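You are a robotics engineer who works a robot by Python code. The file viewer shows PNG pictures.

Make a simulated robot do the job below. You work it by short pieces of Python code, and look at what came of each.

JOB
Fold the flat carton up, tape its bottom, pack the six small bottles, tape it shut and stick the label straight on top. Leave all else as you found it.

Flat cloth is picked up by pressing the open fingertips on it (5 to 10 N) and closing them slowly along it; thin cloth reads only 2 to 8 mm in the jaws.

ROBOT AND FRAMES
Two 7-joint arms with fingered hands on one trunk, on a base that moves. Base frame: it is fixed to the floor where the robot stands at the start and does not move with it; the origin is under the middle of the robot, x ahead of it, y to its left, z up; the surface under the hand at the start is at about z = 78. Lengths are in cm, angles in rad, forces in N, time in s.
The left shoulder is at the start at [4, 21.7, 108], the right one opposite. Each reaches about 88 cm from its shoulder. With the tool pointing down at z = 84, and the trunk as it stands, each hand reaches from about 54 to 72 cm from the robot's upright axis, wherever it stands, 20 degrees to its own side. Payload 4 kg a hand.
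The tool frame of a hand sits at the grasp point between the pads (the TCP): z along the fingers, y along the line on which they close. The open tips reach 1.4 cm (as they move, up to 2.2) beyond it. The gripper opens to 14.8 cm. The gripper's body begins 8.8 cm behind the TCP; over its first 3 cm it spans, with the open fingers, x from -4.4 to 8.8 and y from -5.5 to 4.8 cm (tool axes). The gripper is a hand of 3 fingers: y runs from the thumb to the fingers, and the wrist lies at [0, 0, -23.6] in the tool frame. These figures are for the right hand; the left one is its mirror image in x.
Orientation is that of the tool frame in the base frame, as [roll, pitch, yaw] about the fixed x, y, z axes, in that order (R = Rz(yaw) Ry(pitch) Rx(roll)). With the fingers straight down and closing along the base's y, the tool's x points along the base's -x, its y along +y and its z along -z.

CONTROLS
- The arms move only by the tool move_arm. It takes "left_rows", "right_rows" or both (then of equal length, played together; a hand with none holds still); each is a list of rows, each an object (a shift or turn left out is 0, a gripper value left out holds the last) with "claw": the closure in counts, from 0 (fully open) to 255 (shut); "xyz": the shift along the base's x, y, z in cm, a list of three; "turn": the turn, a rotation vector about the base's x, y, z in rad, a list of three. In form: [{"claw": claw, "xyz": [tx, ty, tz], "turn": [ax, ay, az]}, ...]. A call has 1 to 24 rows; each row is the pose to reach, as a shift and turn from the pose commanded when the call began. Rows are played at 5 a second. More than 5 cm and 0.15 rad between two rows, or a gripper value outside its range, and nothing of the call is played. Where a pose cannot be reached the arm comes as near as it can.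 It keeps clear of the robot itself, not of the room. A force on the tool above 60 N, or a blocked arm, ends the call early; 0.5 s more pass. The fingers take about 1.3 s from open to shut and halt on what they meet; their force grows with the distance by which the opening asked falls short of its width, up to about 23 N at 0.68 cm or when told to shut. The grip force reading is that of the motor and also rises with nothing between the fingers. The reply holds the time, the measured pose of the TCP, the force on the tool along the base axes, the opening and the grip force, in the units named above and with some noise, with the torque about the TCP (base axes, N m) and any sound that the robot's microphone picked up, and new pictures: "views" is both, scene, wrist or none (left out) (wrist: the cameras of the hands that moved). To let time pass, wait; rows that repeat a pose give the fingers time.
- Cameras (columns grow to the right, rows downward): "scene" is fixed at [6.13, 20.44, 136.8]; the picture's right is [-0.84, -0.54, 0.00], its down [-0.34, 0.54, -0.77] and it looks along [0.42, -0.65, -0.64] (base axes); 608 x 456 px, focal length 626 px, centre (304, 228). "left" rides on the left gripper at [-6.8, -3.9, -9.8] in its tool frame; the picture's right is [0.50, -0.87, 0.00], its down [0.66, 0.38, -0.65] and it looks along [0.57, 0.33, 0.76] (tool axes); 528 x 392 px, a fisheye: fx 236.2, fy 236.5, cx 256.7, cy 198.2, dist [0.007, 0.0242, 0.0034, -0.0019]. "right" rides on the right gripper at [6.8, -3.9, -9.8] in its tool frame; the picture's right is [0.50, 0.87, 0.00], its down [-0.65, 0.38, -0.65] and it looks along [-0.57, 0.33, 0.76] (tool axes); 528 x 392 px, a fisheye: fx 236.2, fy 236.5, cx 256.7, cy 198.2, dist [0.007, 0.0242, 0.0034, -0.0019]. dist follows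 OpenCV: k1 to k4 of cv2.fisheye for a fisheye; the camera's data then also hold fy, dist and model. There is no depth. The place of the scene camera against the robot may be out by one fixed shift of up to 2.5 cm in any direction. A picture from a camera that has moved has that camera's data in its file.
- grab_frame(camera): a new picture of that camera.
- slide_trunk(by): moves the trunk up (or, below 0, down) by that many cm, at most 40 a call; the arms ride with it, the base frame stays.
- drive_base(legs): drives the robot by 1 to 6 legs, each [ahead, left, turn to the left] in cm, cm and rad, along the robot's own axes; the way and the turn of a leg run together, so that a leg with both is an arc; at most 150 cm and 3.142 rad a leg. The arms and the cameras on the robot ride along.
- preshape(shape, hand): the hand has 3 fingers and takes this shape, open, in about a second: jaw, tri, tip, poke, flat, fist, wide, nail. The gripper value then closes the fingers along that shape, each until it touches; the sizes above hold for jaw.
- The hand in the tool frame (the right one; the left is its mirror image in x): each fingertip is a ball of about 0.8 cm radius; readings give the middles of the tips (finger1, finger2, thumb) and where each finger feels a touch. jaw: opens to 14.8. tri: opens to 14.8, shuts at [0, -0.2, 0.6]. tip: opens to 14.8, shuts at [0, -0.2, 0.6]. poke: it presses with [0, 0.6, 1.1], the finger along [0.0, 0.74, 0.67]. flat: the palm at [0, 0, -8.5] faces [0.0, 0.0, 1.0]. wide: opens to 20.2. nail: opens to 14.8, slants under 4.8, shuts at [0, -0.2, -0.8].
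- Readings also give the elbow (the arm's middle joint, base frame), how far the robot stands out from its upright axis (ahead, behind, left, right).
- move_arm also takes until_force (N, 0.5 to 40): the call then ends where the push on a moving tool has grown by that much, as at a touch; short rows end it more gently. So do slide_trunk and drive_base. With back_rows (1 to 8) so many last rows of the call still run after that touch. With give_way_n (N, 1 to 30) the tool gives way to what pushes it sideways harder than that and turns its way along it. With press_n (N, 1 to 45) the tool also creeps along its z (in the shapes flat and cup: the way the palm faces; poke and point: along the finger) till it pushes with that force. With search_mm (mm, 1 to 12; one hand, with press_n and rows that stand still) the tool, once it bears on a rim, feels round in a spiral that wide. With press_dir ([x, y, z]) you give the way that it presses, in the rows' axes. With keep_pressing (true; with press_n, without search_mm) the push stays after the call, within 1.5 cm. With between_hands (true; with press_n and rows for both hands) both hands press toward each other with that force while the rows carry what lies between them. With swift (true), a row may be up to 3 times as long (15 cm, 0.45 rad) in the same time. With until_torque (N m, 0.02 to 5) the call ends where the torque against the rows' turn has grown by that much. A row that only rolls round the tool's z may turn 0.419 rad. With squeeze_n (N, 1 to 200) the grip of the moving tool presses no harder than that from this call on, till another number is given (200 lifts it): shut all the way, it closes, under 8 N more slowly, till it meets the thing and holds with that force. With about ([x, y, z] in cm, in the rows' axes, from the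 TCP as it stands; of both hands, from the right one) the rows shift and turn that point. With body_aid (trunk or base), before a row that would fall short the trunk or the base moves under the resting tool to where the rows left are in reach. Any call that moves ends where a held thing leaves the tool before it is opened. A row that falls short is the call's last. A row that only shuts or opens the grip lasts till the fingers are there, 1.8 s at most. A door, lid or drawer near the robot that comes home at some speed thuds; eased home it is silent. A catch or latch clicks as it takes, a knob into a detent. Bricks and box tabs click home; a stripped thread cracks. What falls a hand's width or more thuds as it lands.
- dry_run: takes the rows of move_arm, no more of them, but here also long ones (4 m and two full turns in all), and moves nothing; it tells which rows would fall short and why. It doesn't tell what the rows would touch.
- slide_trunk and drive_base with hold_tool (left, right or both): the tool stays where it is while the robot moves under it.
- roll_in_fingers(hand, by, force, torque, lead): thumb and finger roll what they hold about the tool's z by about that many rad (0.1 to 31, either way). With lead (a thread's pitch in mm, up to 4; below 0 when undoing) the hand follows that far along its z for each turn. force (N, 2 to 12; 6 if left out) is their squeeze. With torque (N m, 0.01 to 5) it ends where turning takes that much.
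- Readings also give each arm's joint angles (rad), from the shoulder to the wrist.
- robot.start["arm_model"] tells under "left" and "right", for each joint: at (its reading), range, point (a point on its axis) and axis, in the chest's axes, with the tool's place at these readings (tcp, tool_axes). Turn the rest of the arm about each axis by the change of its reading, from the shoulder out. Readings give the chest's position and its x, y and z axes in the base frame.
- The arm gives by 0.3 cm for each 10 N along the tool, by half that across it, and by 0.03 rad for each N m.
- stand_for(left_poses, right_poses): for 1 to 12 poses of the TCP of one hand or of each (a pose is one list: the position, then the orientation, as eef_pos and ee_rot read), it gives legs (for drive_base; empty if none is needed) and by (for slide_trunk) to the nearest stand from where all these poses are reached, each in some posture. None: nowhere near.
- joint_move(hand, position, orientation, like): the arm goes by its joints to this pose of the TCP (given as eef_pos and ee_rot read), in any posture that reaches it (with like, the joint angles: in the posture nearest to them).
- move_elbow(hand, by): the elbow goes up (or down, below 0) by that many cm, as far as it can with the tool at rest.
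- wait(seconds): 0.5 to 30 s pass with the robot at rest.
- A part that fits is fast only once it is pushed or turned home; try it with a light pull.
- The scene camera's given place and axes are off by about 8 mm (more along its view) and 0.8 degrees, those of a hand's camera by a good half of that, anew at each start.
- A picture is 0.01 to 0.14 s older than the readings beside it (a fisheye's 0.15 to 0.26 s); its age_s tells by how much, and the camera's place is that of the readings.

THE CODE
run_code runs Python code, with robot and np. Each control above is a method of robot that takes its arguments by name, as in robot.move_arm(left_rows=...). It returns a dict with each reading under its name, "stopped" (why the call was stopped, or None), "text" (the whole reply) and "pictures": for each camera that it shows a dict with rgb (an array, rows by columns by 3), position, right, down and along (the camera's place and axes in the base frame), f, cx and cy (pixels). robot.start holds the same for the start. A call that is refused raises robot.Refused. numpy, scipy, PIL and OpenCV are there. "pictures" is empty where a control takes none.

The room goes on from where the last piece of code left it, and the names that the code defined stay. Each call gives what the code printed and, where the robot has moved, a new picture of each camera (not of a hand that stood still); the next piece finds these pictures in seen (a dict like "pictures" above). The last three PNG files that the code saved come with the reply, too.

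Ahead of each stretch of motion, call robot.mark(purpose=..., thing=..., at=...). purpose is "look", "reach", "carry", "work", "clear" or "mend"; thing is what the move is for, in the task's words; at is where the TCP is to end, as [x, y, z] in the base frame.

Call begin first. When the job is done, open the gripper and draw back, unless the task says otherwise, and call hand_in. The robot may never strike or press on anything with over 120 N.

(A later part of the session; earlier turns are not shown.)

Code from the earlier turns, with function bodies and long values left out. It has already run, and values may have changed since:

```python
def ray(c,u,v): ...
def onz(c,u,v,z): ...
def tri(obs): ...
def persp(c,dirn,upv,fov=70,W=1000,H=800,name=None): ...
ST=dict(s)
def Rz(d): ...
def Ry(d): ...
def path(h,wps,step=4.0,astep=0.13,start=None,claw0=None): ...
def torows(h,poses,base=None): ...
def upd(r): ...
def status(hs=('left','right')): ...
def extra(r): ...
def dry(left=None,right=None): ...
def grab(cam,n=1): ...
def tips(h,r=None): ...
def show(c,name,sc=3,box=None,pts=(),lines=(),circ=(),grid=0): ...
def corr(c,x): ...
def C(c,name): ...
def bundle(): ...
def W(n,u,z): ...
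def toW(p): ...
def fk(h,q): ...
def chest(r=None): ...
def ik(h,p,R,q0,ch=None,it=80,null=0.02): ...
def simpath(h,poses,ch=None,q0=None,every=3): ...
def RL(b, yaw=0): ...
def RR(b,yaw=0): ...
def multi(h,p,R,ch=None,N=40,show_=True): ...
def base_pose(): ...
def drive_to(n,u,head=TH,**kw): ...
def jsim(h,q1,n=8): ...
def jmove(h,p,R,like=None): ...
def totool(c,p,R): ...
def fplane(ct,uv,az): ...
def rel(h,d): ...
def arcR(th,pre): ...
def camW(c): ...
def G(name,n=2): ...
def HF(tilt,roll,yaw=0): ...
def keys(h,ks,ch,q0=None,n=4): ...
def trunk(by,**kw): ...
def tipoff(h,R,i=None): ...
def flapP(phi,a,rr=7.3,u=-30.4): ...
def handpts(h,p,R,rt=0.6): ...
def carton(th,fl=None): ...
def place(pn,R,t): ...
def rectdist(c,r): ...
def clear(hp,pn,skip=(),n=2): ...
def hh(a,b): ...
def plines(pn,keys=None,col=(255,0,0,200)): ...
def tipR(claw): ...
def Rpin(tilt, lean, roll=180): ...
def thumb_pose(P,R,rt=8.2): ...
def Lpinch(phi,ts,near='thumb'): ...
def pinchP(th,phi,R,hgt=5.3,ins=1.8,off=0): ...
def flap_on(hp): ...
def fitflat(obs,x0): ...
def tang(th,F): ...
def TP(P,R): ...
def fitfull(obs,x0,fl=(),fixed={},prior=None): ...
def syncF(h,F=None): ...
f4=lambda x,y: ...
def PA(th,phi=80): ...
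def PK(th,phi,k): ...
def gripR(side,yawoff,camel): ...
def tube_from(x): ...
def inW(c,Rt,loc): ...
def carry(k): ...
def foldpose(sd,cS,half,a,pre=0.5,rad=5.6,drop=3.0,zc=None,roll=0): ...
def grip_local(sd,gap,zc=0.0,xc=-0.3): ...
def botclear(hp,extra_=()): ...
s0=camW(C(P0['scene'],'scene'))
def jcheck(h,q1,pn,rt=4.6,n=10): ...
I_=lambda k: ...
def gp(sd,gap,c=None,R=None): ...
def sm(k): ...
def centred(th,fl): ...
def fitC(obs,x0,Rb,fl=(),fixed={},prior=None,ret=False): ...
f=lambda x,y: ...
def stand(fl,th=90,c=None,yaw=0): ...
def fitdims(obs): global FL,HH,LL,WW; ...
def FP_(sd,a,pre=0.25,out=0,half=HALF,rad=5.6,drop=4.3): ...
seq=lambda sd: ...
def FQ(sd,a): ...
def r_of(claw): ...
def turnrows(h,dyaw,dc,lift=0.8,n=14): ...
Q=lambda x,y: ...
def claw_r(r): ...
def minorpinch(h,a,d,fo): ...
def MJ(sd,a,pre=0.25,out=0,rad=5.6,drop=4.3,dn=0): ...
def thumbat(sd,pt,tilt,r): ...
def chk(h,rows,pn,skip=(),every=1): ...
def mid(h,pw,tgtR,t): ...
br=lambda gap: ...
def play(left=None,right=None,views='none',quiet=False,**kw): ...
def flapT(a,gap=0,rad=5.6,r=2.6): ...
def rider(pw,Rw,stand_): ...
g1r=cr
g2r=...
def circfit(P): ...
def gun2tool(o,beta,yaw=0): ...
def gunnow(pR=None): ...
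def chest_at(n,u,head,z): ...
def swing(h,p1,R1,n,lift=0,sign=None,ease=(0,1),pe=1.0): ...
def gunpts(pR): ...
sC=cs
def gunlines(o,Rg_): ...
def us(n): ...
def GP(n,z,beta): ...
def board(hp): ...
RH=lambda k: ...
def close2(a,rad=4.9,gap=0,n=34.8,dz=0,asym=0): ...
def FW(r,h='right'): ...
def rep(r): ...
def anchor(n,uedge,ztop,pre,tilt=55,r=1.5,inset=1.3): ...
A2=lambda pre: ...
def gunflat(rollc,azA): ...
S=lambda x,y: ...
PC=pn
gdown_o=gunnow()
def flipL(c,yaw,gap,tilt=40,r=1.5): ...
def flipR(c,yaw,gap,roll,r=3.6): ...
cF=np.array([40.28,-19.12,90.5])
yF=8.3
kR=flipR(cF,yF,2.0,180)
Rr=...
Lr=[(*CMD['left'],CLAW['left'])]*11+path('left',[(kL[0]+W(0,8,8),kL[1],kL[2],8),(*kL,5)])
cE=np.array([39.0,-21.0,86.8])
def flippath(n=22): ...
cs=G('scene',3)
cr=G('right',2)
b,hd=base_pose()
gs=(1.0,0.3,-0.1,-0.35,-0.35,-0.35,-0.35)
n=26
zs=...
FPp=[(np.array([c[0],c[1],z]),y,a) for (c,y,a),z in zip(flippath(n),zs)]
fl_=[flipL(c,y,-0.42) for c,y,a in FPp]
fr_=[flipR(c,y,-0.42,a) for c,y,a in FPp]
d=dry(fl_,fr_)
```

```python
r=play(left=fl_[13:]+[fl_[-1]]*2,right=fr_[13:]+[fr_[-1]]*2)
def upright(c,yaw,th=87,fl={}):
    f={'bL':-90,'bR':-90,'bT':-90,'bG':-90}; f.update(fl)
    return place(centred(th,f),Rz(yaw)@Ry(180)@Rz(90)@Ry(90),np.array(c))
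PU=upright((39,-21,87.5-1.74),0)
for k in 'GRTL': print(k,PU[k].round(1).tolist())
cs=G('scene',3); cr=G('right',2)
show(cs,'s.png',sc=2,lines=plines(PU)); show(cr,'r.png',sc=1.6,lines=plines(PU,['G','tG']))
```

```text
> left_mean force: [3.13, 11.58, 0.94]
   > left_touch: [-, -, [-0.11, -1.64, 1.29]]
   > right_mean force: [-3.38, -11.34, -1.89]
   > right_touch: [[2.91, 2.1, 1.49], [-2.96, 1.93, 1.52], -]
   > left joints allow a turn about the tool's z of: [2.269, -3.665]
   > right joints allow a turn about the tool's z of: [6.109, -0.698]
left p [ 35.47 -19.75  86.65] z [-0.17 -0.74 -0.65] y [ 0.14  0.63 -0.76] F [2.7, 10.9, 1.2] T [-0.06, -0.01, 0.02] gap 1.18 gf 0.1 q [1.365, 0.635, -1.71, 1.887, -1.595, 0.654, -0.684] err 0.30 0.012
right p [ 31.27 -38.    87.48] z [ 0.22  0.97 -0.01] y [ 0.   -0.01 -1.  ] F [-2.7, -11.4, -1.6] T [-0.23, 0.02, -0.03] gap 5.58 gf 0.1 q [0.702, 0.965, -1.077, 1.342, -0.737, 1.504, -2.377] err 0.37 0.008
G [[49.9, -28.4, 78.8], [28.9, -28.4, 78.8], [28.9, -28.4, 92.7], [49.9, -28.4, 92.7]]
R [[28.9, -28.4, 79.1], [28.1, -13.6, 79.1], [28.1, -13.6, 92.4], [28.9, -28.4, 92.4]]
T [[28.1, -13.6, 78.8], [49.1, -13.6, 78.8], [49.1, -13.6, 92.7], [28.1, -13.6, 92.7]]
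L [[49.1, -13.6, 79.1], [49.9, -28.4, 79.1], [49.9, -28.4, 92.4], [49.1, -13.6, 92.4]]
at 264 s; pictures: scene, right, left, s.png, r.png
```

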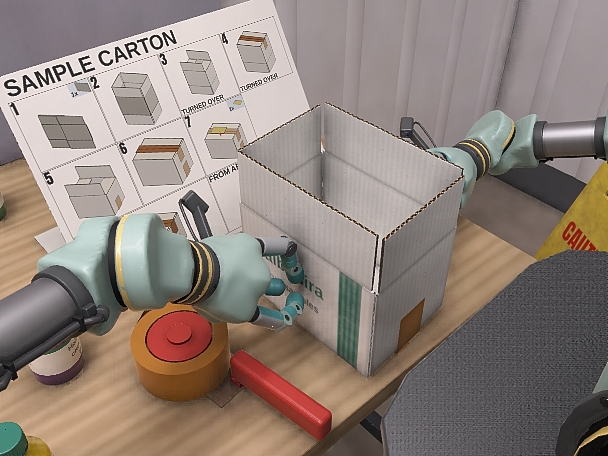

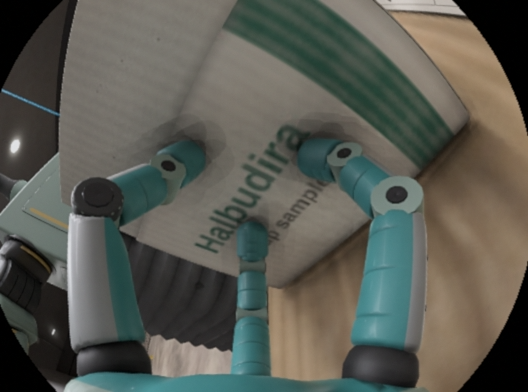

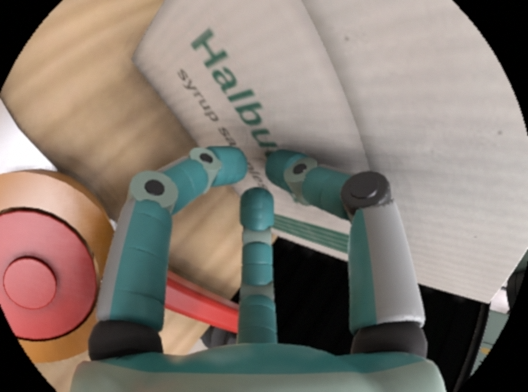

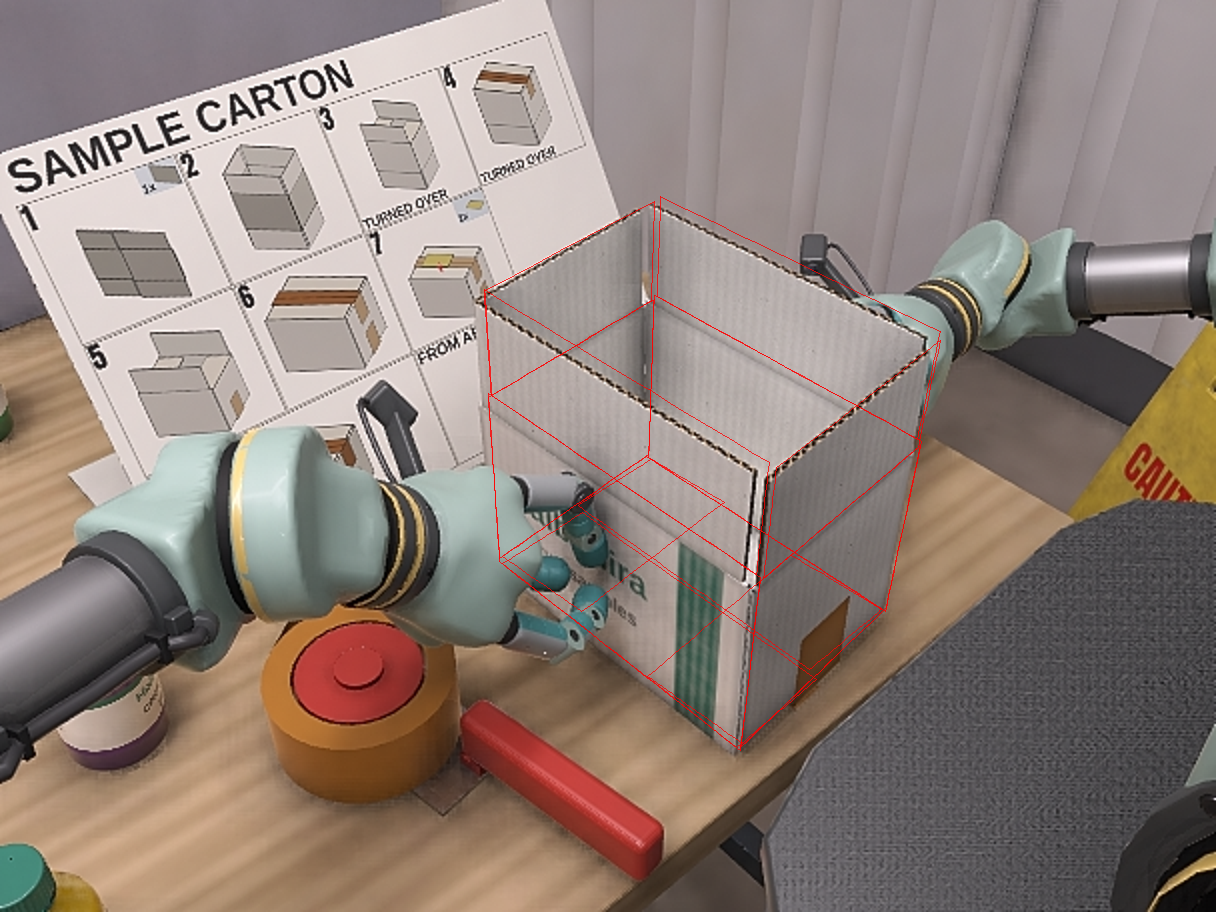

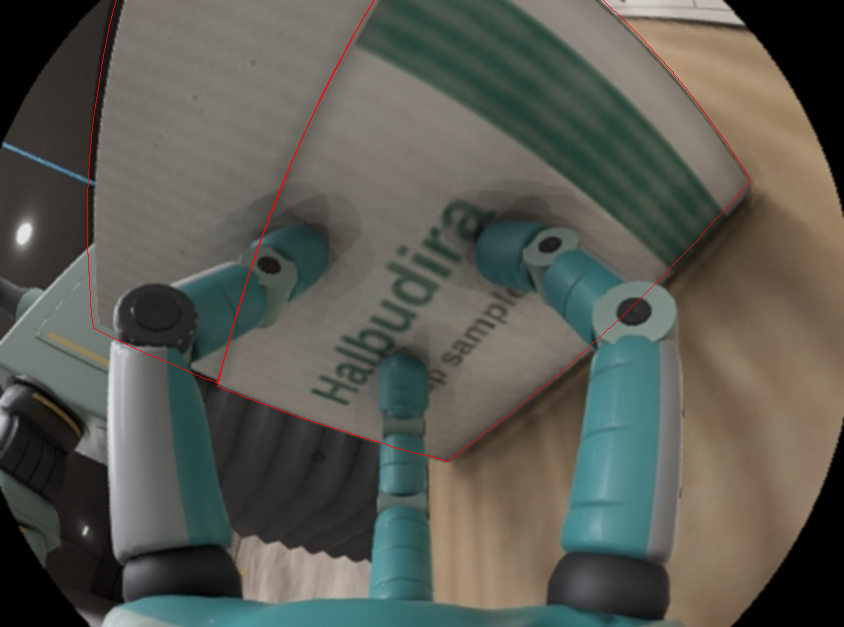

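```python
c1=np.array([39,-21,86.85])
Lr=[flipL(c1+[0,0,0.3],0,-0.42),flipL(c1,0,-0.35),flipL(c1,0,-0.1),flipL(c1,0,0.5),flipL(c1,0,2.0)]
Rr=[flipR(c1+[0,0,0.3],0,-0.42,0),flipR(c1,0,-0.35,0),flipR(c1,0,-0.1,0),flipR(c1,0,0.5,0),flipR(c1,0,2.0,0)]
r=play(left=Lr[:3],right=Rr[:3],quiet=True); print(FW(r,'left'),FW(r,'right'))
robot.mark(purpose='clear',thing='let go of the carton',at=[float(x) for x in W(38,-40,104)])
Lr=Lr[3:]+path('left',[(W(38.5,-3,95),None,None,3),(W(38,12,103),HF(10,120,300),claw_r(4.2),8)],start=Lr[-1][:2])
Rr=Rr[3:]+path('right',[(W(38,-38,97),HF(70,270,90),None,4),(W(36,-40,106),HF(35,270,90),claw_r(3.0),7)],start=Rr[-1][:2])
PU=upright((39.2,-20.9,85.08),0)
print([min(clear(handpts(h,k[0],k[1],r_of(k[2])),PU,(),1)[0][0] for k in rows[2:]) for h,rows in (('left',Lr),('right',Rr))],min(botclear(handpts('left',k[0],k[1],r_of(k[2])))[0] for k in Lr))
d=dry(Lr,Rr)
if 'every row is in reach' in d['text']:
    play(left=Lr,right=Rr)
    cs=G('scene',4); cr=G('right',3); cl=G('left',3)
    show(cs,'s.png',sc=2,lines=plines(PU)); show(cr,'r.png',sc=2.4,lines=plines(PU),grid=40); show(cl,'l.png',sc=2.4,grid=40)
```

```text
[0.1 8.8 3.4] [-1.9 -9.8 -0.4]
[3.9, 3.2] 9.1
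every row is in reach
left fingertips at the last pose, as now bent (base frame): [[40.8, 4.1, 102.2], [38.3, 3.3, 102.2], [40.2, 1.3, 102.7]]
right fingertips at the last pose, as now bent (base frame): [[28.9, -48.7, 104.6], [22.9, -47.3, 104.6], [26.8, -43.8, 107.6]]
   > left joints allow a turn about the tool's z of: [2.443, -3.491]
   > right joints allow a turn about the tool's z of: [4.538, -1.396]
left p [ 39.63   3.12 102.97] z [ 0.05 -0.16 -0.99] y [-0.29  0.94 -0.17] F [0.0, -0.2, -0.1] T [0.03, 0.02, 0.05] gap 6.67 gf 0.2 q [2.1, 0.88, -1.897, 2.047, -1.717, 1.587, -0.41] err 0.10 0.002
right p [ 26.1  -47.04 105.99] z [ 0.12  0.56 -0.82] y [-0.18 -0.8  -0.58] F [-0.3, 1.2, -0.6] T [-0.05, 0.01, 0.01] gap 4.38 gf 0.1 q [1.51, 1.237, -1.143, 1.772, -1.627, 1.948, -1.573] err 0.04 0.014
at 269 s; pictures: scene, right, left, s.png, r.png, l.png
```

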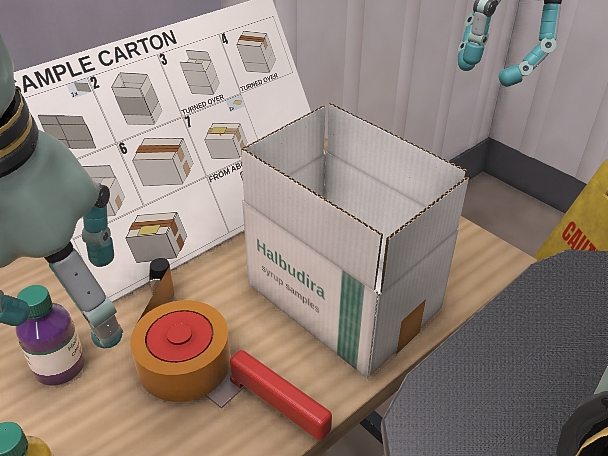

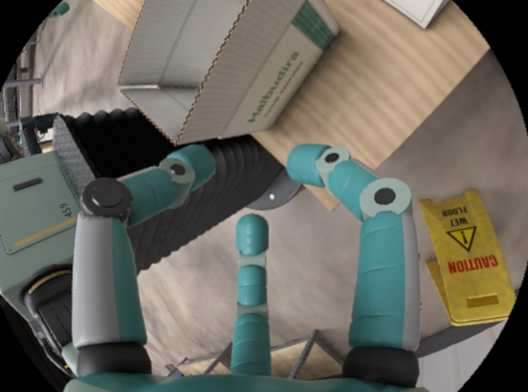

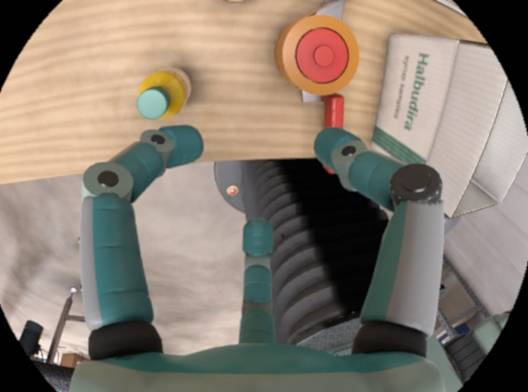

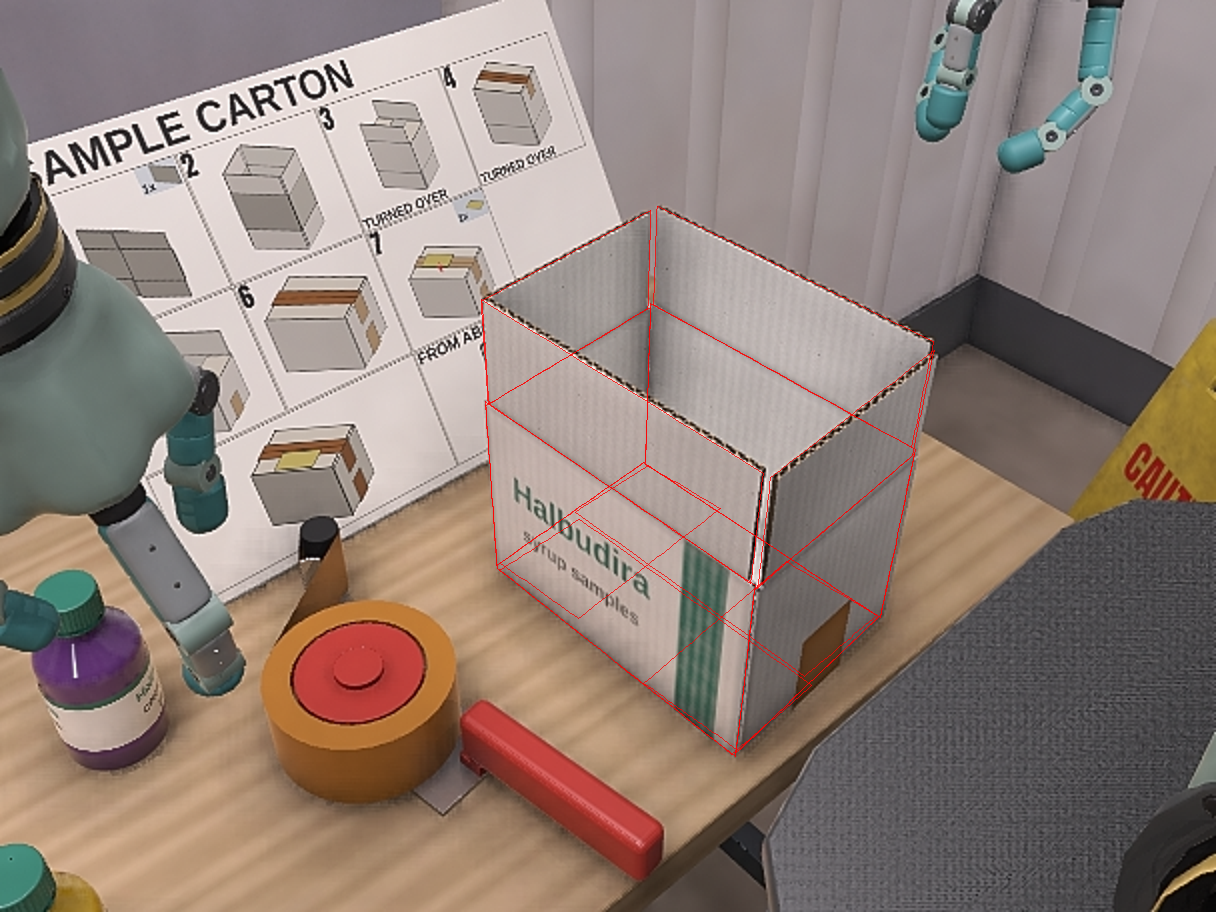

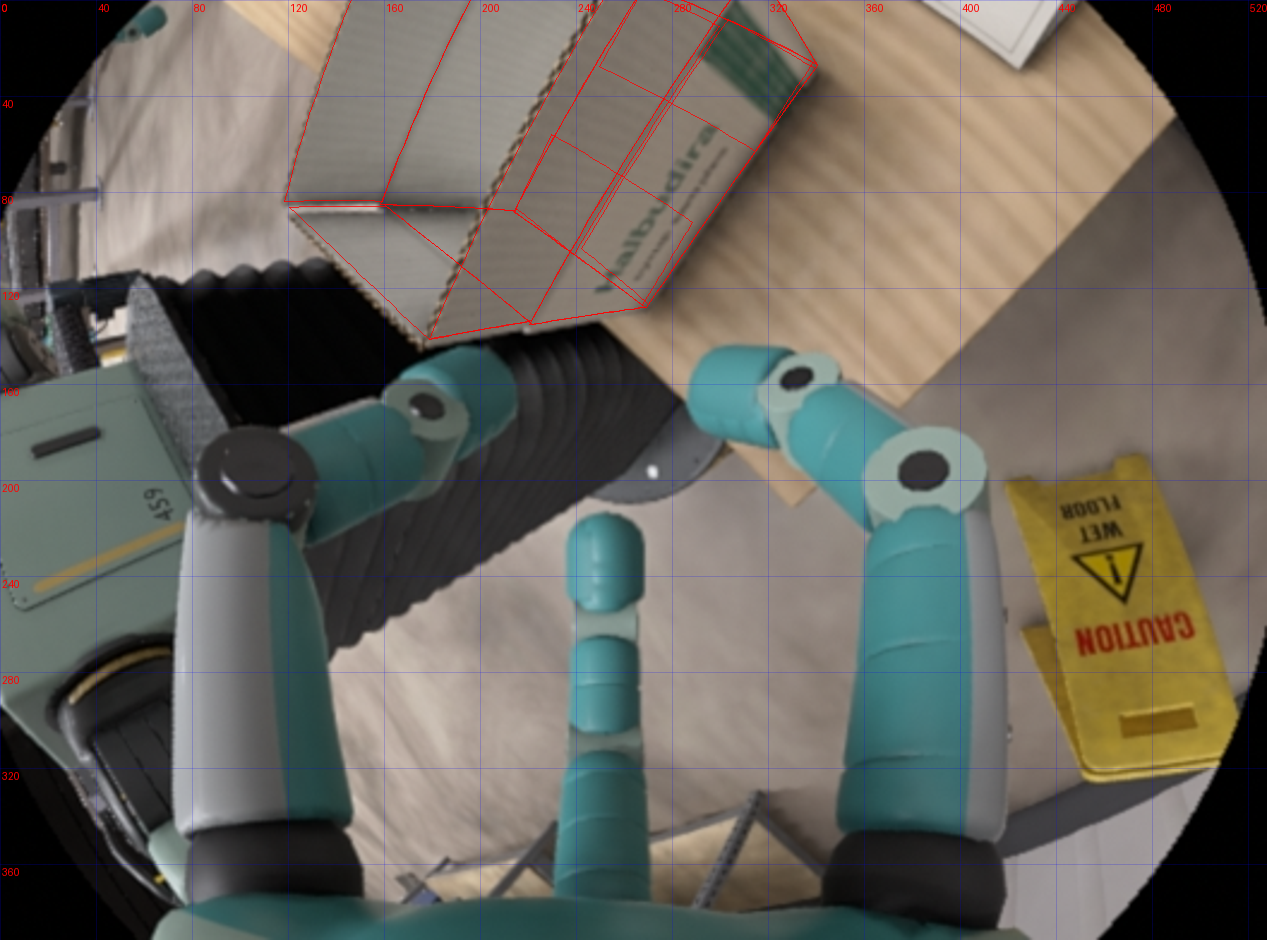

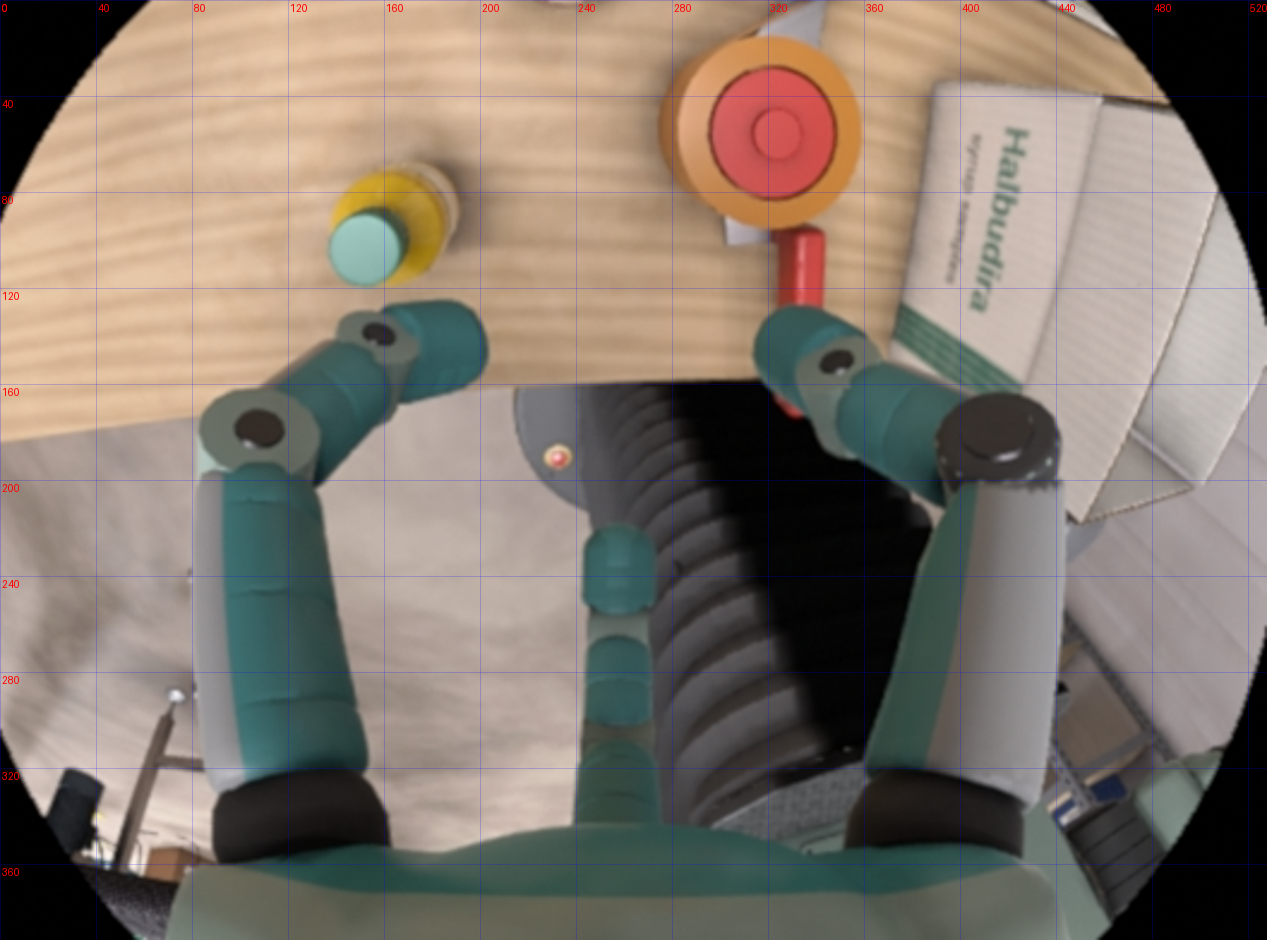

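```python
b,hd=base_pose(); bW=toW(b)[:2]
for nm,c,q in (('r left sil',cr,(250/2.4,264/2.4)),('r left sil',cr,(310/2.4,258/2.4)),('r ring',cr,(135/2.4,272/2.4)),('r back sil',cr,(420/2.4,606/2.4)),('l sil',cl,(600/2.4,520/2.4)),('l sil',cl,(585/2.4,420/2.4))):
    d_=ray(c,*q); p_=np.array(c['position']); nn=np.array([d_[1],-d_[0]]); nn/=np.linalg.norm(nn); s=(p_[:2]-bW)@nn
    if s<0: nn=-nn; s=-s
    t=((bW-p_[:2])@d_[:2])/(d_[:2]@d_[:2]); print(nm,'support dir %.0f'%np.degrees(np.arctan2(nn[1],nn[0])),'dist %.1f'%s,'z %.0f'%(p_[2]+t*d_[2]))
def botlines(c,prof=((0.3,2.85),(7.3,2.85),(9.9,1.62),(12,1.62)),z0=78):
    t=np.linspace(0,2*np.pi,17); L=[]
    for z,r_ in prof:
        P=[np.array([c[0]+r_*np.cos(a),c[1]+r_*np.sin(a),z0+z]) for a in t]; L+=[(P[i],P[i+1]) for i in range(16)]
    return L
print('y1',onz(cl,366/2.4,249/2.4,90),tri([(cl,366/2.4,249/2.4),(g1r,1048/2.4,139/2.4)]))
show(sC,'s.png',sc=8,box=(0,275,110,395),lines=botlines((54,10.8)),grid=10)
show(cl,'l.png',sc=8,box=(120,50,210,135),lines=botlines(onz(cl,366/2.4,249/2.4,90)),grid=10)
show(cr,'r.png',sc=7,box=(240,140,380,240))
```

```text
r left sil support dir 33 dist 23.1 z 91
r left sil support dir 33 dist 23.1 z 84
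r ring support dir 32 dist 23.7 z 103
r back sil support dir -106 dist 19.1 z 83
l sil support dir 97 dist 15.6 z 52
l sil support dir 98 dist 14.9 z 23
y1 [39.95 20.63 90.  ] (array([40.  , 20.65, 89.64]), [1.4, 1.0])
at 269 s; pictures: s.png, l.png, r.png
```

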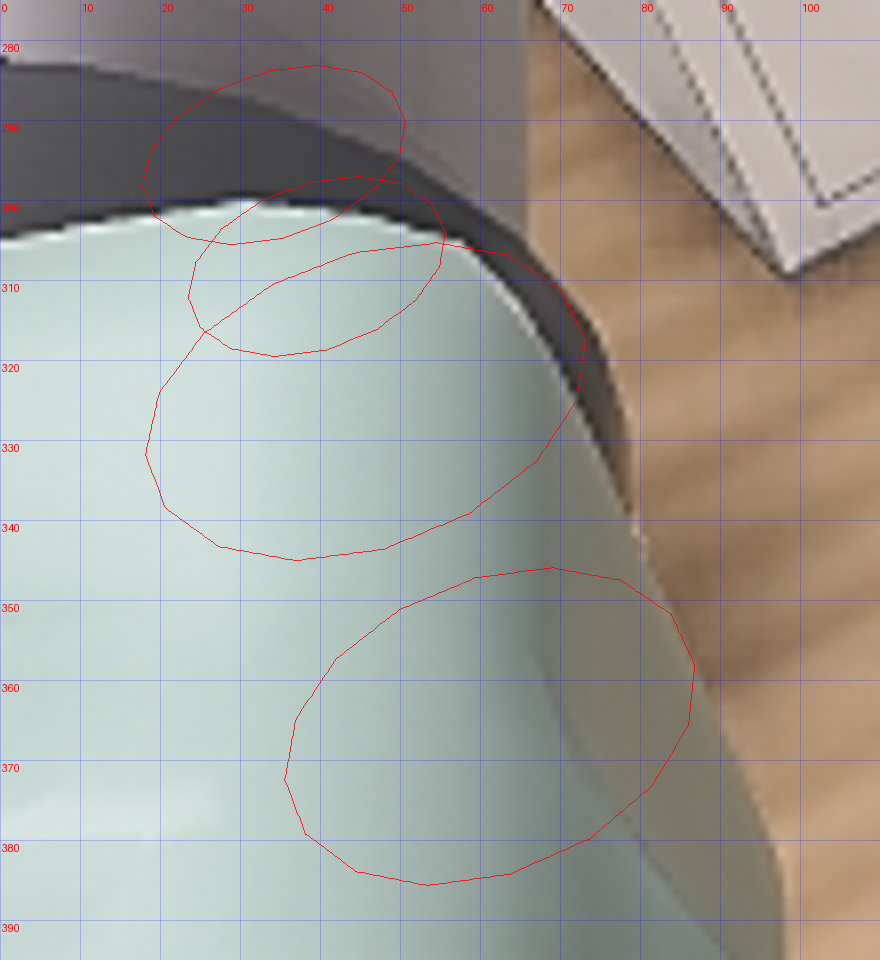

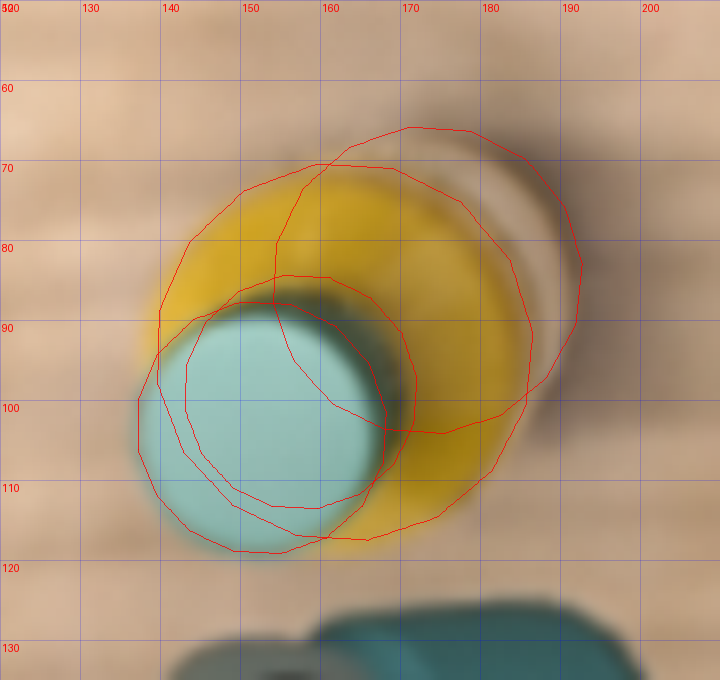

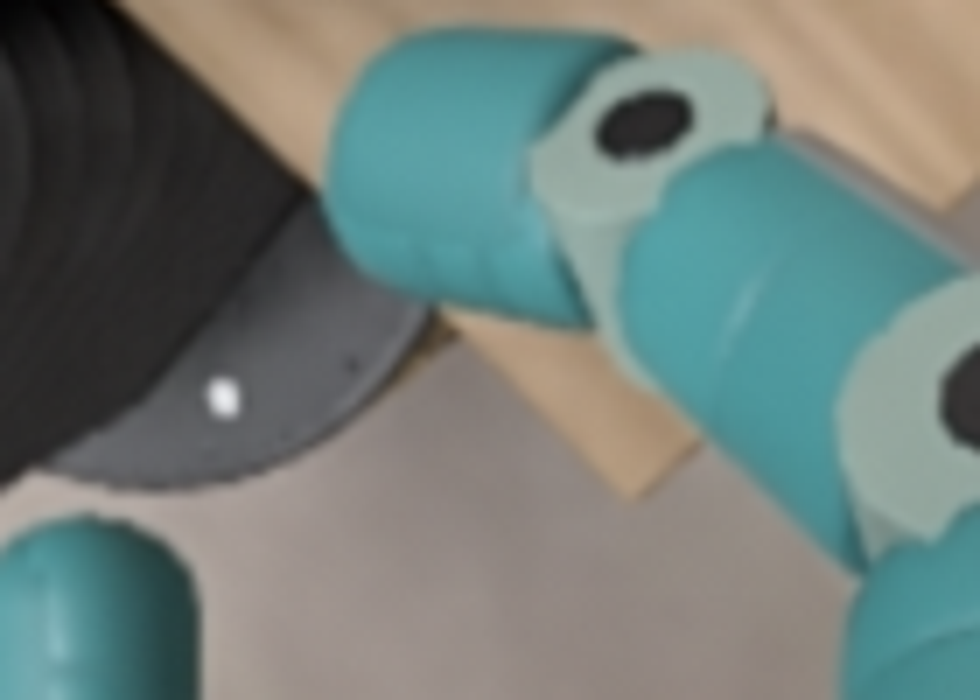

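```python
for z in (89.4,89.7,90.0): print(z,onz(s0,33.5,295.7,z).round(2))
prof=((0.3,2.78),(7.2,2.78),(9.7,1.57),(11.7,1.57))
pp=onz(s0,33.5,295.7,89.7)
show(s0,'s.png',sc=8,box=(0,275,110,395),lines=botlines(pp,prof),grid=10)
v=persp(g2r,np.array([80.6,43.5,84])-g2r['position'],[0,0,1],fov=45,W=700,H=800); show(v,'a.png',sc=1,lines=botlines((80.6,43.5),prof))
```

```text
89.4 [54.52 10.82 89.4 ]
89.7 [54.19 10.89 89.7 ]
90.0 [53.85 10.97 90.  ]
at 269 s; pictures: s.png, a.png
```

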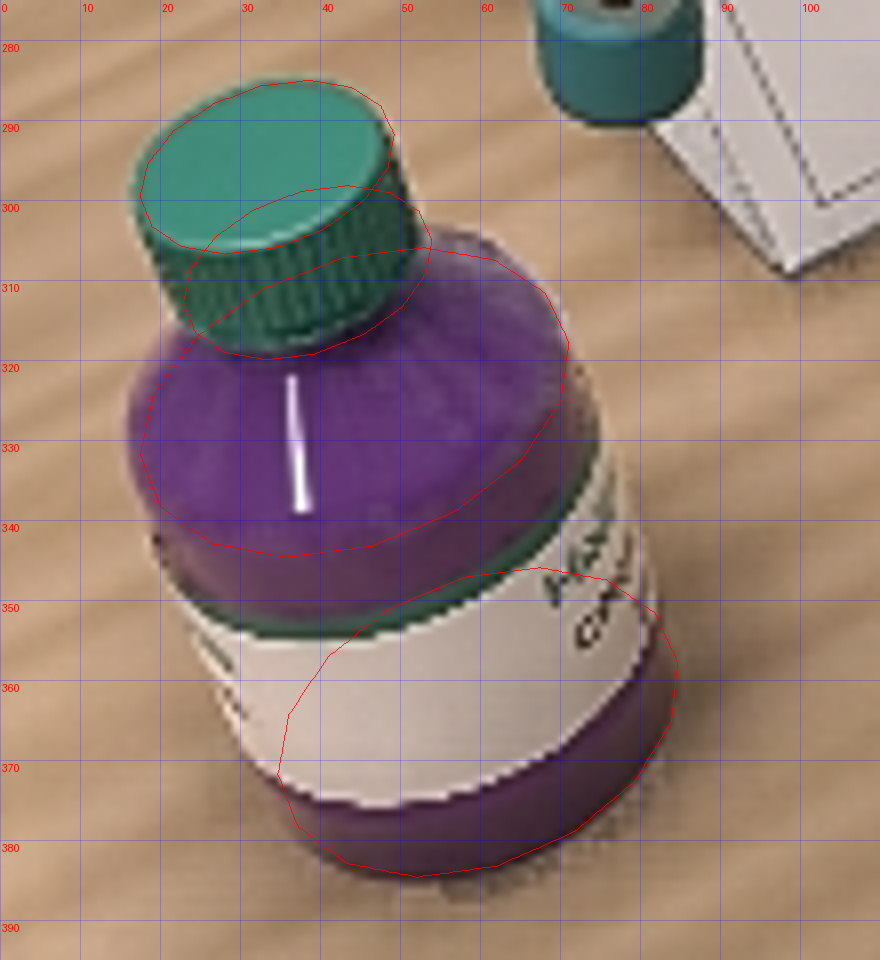

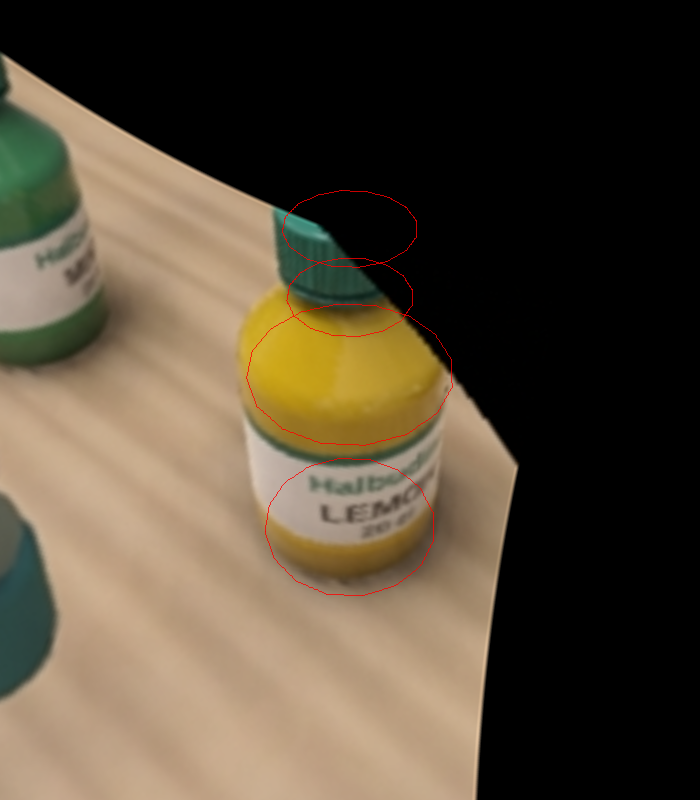

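```python
import inspect,time
sc=G('scene',3); lc=G('left',2)
BOT={'y1':(40.0,20.65),'p1':(54.2,10.9)}
L=plines(PU)
for k,b in BOT.items(): L+=botlines(b)
show(sc,'a.png',2,lines=L); show(lc,'b.png',2,lines=L)
status(); print(ST['chest position'],toW(ST['chest position']))
for k,v in PU.items(): print(k,v.round(1).tolist())
```

```text
left p [ 39.63   3.12 102.97] z [ 0.05 -0.16 -0.99] y [-0.29  0.94 -0.17] F [0.0, -0.2, -0.1] T [0.03, 0.02, 0.05] gap 6.67 gf 0.2 q [2.1, 0.88, -1.897, 2.047, -1.717, 1.587, -0.41] err 0.10 0.002
right p [ 26.1  -47.04 105.99] z [ 0.12  0.56 -0.82] y [-0.18 -0.8  -0.58] F [-0.3, 1.2, -0.6] T [-0.05, 0.01, 0.01] gap 4.38 gf 0.1 q [1.51, 1.237, -1.143, 1.772, -1.627, 1.948, -1.573] err 0.04 0.014
[-7.75, -7.28, 115.06] [ -5.91  -8.84 115.06]
G [[50.1, -28.3, 78.2], [29.1, -28.3, 78.2], [29.1, -28.3, 92.0], [50.1, -28.3, 92.0]]
bG [[49.8, -28.3, 78.2], [29.3, -28.3, 78.2], [29.3, -21.0, 78.2], [49.8, -21.0, 78.2]]
tG [[49.8, -28.3, 92.0], [29.3, -28.3, 92.0], [29.3, -28.3, 99.3], [49.8, -28.3, 99.3]]
R [[29.1, -28.3, 78.5], [28.3, -13.5, 78.5], [28.3, -13.5, 91.7], [29.1, -28.3, 91.7]]
bR [[29.0, -28.0, 78.5], [28.3, -13.8, 78.5], [35.5, -13.4, 78.5], [36.3, -27.6, 78.5]]
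tR [[29.0, -28.0, 91.7], [28.3, -13.8, 91.7], [28.3, -13.8, 99.0], [29.0, -28.0, 99.0]]
T [[28.3, -13.5, 78.2], [49.3, -13.5, 78.2], [49.3, -13.5, 92.0], [28.3, -13.5, 92.0]]
bT [[28.6, -13.5, 78.2], [49.1, -13.5, 78.2], [49.1, -20.8, 78.2], [28.6, -20.8, 78.2]]
tT [[28.6, -13.5, 92.0], [49.1, -13.5, 92.0], [49.1, -13.5, 99.3], [28.6, -13.5, 99.3]]
L [[49.3, -13.5, 78.5], [50.1, -28.3, 78.5], [50.1, -28.3, 91.7], [49.3, -13.5, 91.7]]
bL [[49.4, -13.8, 78.5], [50.1, -28.0, 78.5], [42.9, -28.4, 78.5], [42.1, -14.2, 78.5]]
tL [[49.4, -13.8, 91.7], [50.1, -28.0, 91.7], [50.1, -28.0, 99.0], [49.4, -13.8, 99.0]]
at 269 s; pictures: a.png, b.png
```

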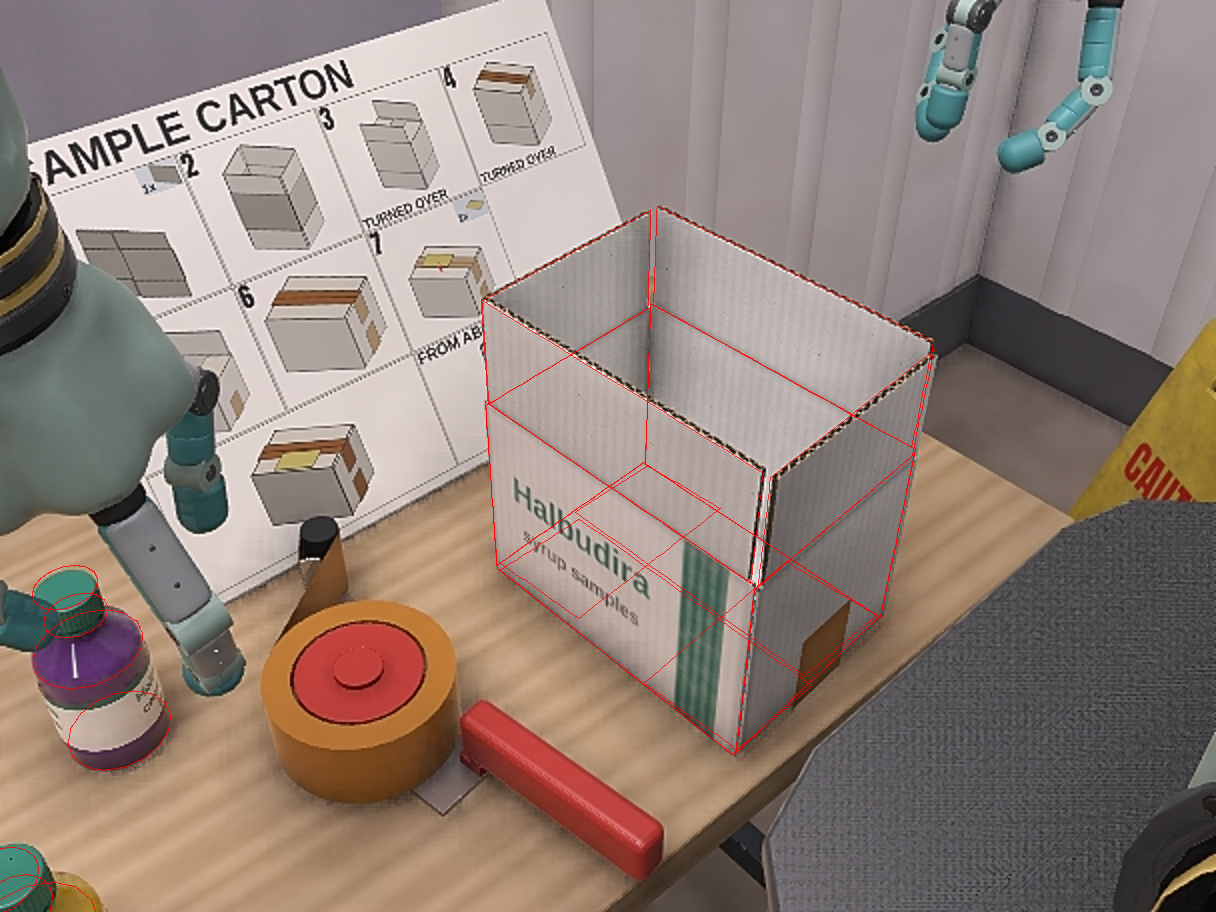

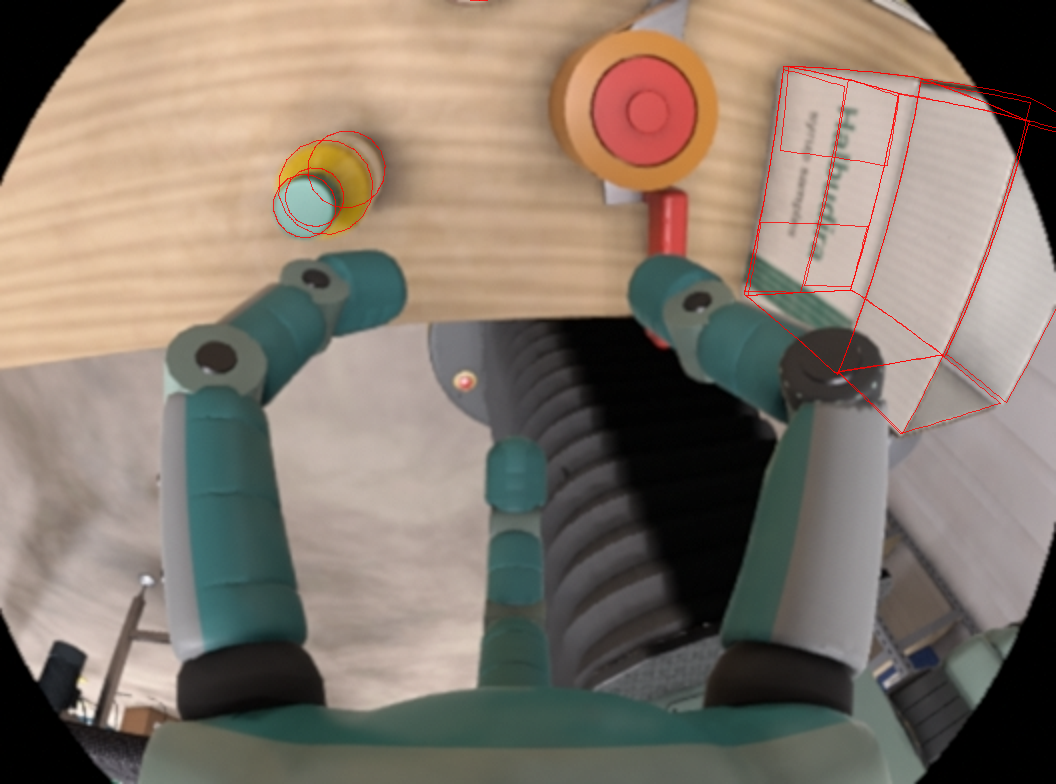

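```python
CC=np.array([39.2,-20.9])
def slot(i,j,dn=6.3,du=3.25): 
    u=j*du; return np.array([CC[0]+i*dn-u*0.052,CC[1]+u])
def cappose(b,R,z0=78,h=10.6): return W(b[0],b[1],z0+h)-0.6*R[:,2],R
def bclr(hp,bots,z0=78.6):
    o=[]
    for k,b in bots.items():
        for c,rr,nm in hp:
            d=np.hypot(c[0]-b[0],c[1]-b[1]); hz=c[2]-z0
            a=np.hypot(max(d-1.6,0),max(hz-11.75,0)); b2=np.hypot(max(d-2.85,0),max(hz-8.3,0))
            o.append((round(float(min(a,b2)-rr),1),nm,k))
    return min(o) if o else None
def slotchk(h,b,R,bots={},rs=(2.3,3.1)):
    p,_=cappose(b,R,78.6); out=[]
    for rt in rs:
        best=None
        for dz in (0,2,4,6,8,10):
            hp=handpts(h,p+[0,0,dz],R,rt); c=clear(hp,PU,(),1)[0]
            if best is None or c<best: best=c
        out.append(best)
    out.append(bclr(handpts(h,p,R,rs[1]),bots))
    return out
for nm,(i,j),az in (('FR',(1,-1),315),('NR',(-1,-1),225),('FL',(1,1),45),('NL',(-1,1),135)):
    for tl in (8,10,13):
        for off,on in ((180,'thumb'),(60,'fX'),(-60,'fY')):
            R=HF(tl,az+off,az); print(nm,tl,on,slotchk('left',slot(i,j),R))
for nm,(i,j),az in (('MR',(0,-1),270),('ML',(0,1),90)):
    for tl in (0,6,10):
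        for off,on in ((0,'pair'),(120,'p2'),(-120,'p3')):
            R=HF(tl,az+off,az); print(nm,tl,on,slotchk('left',slot(i,j),R,{str((a,b)):slot(a,b) for a in (-1,0,1) for b in (-1,1) if (a,b)!=(i,j)}))
show(s0,'a.png',4,box=(0,0,320,300))
```

```text
FR 8 thumb [(-0.1, 'th0', 'tG'), (-0.3, 'th0', 'tG'), None]
FR 8 fX [(-0.1, 'fb0', 'tG'), (-0.3, 'fb0', 'tG'), None]
FR 8 fY [(-0.1, 'fa0', 'tG'), (-0.3, 'fa0', 'tG'), None]
FR 10 thumb [(0.1, 'th0', 'tG'), (-0.1, 'th0', 'tG'), None]
FR 10 fX [(0.1, 'fb0', 'tG'), (-0.1, 'fb0', 'tG'), None]
FR 10 fY [(0.1, 'fa0', 'tG'), (-0.1, 'fa0', 'tG'), None]
FR 13 thumb [(0.3, 'th0', 'tG'), (0.1, 'th0', 'tG'), None]
FR 13 fX [(0.3, 'fb0', 'tG'), (0.1, 'fb0', 'tG'), None]
FR 13 fY [(0.3, 'fa0', 'tG'), (0.1, 'fa0', 'tG'), None]
NR 8 thumb [(-0.1, 'th0', 'tG'), (-0.3, 'th0', 'tG'), None]
NR 8 fX [(-0.1, 'fb0', 'tG'), (-0.3, 'fb0', 'tG'), None]
NR 8 fY [(-0.1, 'fa0', 'tG'), (-0.3, 'fa0', 'tG'), None]
NR 10 thumb [(0.0, 'th0', 'tR'), (-0.2, 'th0', 'tR'), None]
NR 10 fX [(0.0, 'fb0', 'tR'), (-0.2, 'fb0', 'tR'), None]
NR 10 fY [(0.0, 'fa0', 'tR'), (-0.2, 'fa0', 'tR'), None]
NR 13 thumb [(0.2, 'th0', 'tR'), (0.0, 'th0', 'tR'), None]
NR 13 fX [(0.2, 'fb0', 'tR'), (0.0, 'fb0', 'tR'), None]
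NR 13 fY [(0.2, 'fa0', 'tR'), (0.0, 'fa0', 'tR'), None]
FL 8 thumb [(-0.1, 'th0', 'tL'), (-0.3, 'th0', 'tL'), None]
FL 8 fX [(-0.1, 'fb0', 'tL'), (-0.3, 'fb0', 'tL'), None]
FL 8 fY [(-0.1, 'fa0', 'tL'), (-0.3, 'fa0', 'tL'), None]
FL 10 thumb [(0.0, 'th0', 'tL'), (-0.2, 'th0', 'tL'), None]
FL 10 fX [(0.0, 'fb0', 'tL'), (-0.2, 'fb0', 'tL'), None]
FL 10 fY [(0.0, 'fa0', 'tL'), (-0.2, 'fa0', 'tL'), None]
FL 13 thumb [(0.2, 'th0', 'tL'), (0.0, 'th0', 'tL'), None]
FL 13 fX [(0.2, 'fb0', 'tL'), (0.0, 'fb0', 'tL'), None]
FL 13 fY [(0.2, 'fa0', 'tL'), (0.0, 'fa0', 'tL'), None]
NL 8 thumb [(-0.1, 'th0', 'tT'), (-0.3, 'th0', 'tT'), None]
NL 8 fX [(-0.1, 'fb0', 'tT'), (-0.3, 'fb0', 'tT'), None]
NL 8 fY [(-0.1, 'fa0', 'tT'), (-0.3, 'fa0', 'tT'), None]
NL 10 thumb [(0.1, 'th0', 'tT'), (-0.1, 'th0', 'tT'), None]
NL 10 fX [(0.1, 'fb0', 'tT'), (-0.1, 'fb0', 'tT'), None]
NL 10 fY [(0.1, 'fa0', 'tT'), (-0.1, 'fa0', 'tT'), None]
NL 13 thumb [(0.3, 'th0', 'tT'), (0.1, 'th0', 'tT'), None]
NL 13 fX [(0.3, 'fb0', 'tT'), (0.1, 'fb0', 'tT'), None]
NL 13 fY [(0.3, 'fa0', 'tT'), (0.1, 'fa0', 'tT'), None]
MR 0 pair [(0.4, 'fa0', 'tG'), (0.3, 'fa0', 'tG'), (0.2, 'th2', '(0, 1)')]
MR 0 p2 [(0.4, 'fb0', 'tG'), (0.3, 'fb0', 'tG'), (0.2, 'fa2', '(0, 1)')]
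MR 0 p3 [(0.4, 'fa0', 'tG'), (0.3, 'fa0', 'tG'), (0.2, 'fb2', '(0, 1)')]
MR 6 pair [(1.0, 'fa0', 'tG'), (0.8, 'fa0', 'tG'), (-0.2, 'th1', '(0, 1)')]
MR 6 p2 [(1.0, 'fb0', 'tG'), (0.8, 'fb0', 'tG'), (-0.2, 'fa1', '(0, 1)')]
MR 6 p3 [(1.0, 'fa0', 'tG'), (0.8, 'fa0', 'tG'), (-0.2, 'fb1', '(0, 1)')]
MR 10 pair [(1.3, 'fa0', 'tG'), (1.2, 'fa0', 'tG'), (-0.5, 'th1', '(0, 1)')]
MR 10 p2 [(1.1, 'cam', 'tG'), (1.1, 'cam', 'tG'), (-0.5, 'fa1', '(0, 1)')]
MR 10 p3 [(1.0, 'cam', 'tL'), (1.0, 'cam', 'tL'), (-0.5, 'fb1', '(0, 1)')]
ML 0 pair [(0.4, 'fa0', 'tT'), (0.3, 'fa0', 'tT'), (0.2, 'th2', '(0, -1)')]
ML 0 p2 [(0.4, 'fb0', 'tT'), (0.3, 'fb0', 'tT'), (0.2, 'fa2', '(0, -1)')]
ML 0 p3 [(0.4, 'fa0', 'tT'), (0.3, 'fa0', 'tT'), (0.2, 'fb2', '(0, -1)')]
ML 6 pair [(1.0, 'fa0', 'tT'), (0.8, 'fa0', 'tT'), (-0.2, 'th1', '(0, -1)')]
ML 6 p2 [(1.0, 'fb0', 'tT'), (0.8, 'fb0', 'tT'), (-0.2, 'fa1', '(0, -1)')]
ML 6 p3 [(1.0, 'fa0', 'tT'), (0.8, 'fa0', 'tT'), (-0.2, 'fb1', '(0, -1)')]
ML 10 pair [(1.3, 'fa0', 'tT'), (1.2, 'fa0', 'tT'), (-0.5, 'th1', '(0, -1)')]
ML 10 p2 [(1.1, 'cam', 'tT'), (1.1, 'cam', 'tT'), (-0.5, 'fa1', '(0, -1)')]
ML 10 p3 [(1.0, 'cam', 'tR'), (1.0, 'cam', 'tR'), (-0.5, 'fb1', '(0, -1)')]
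at 269 s; pictures: a.png
```

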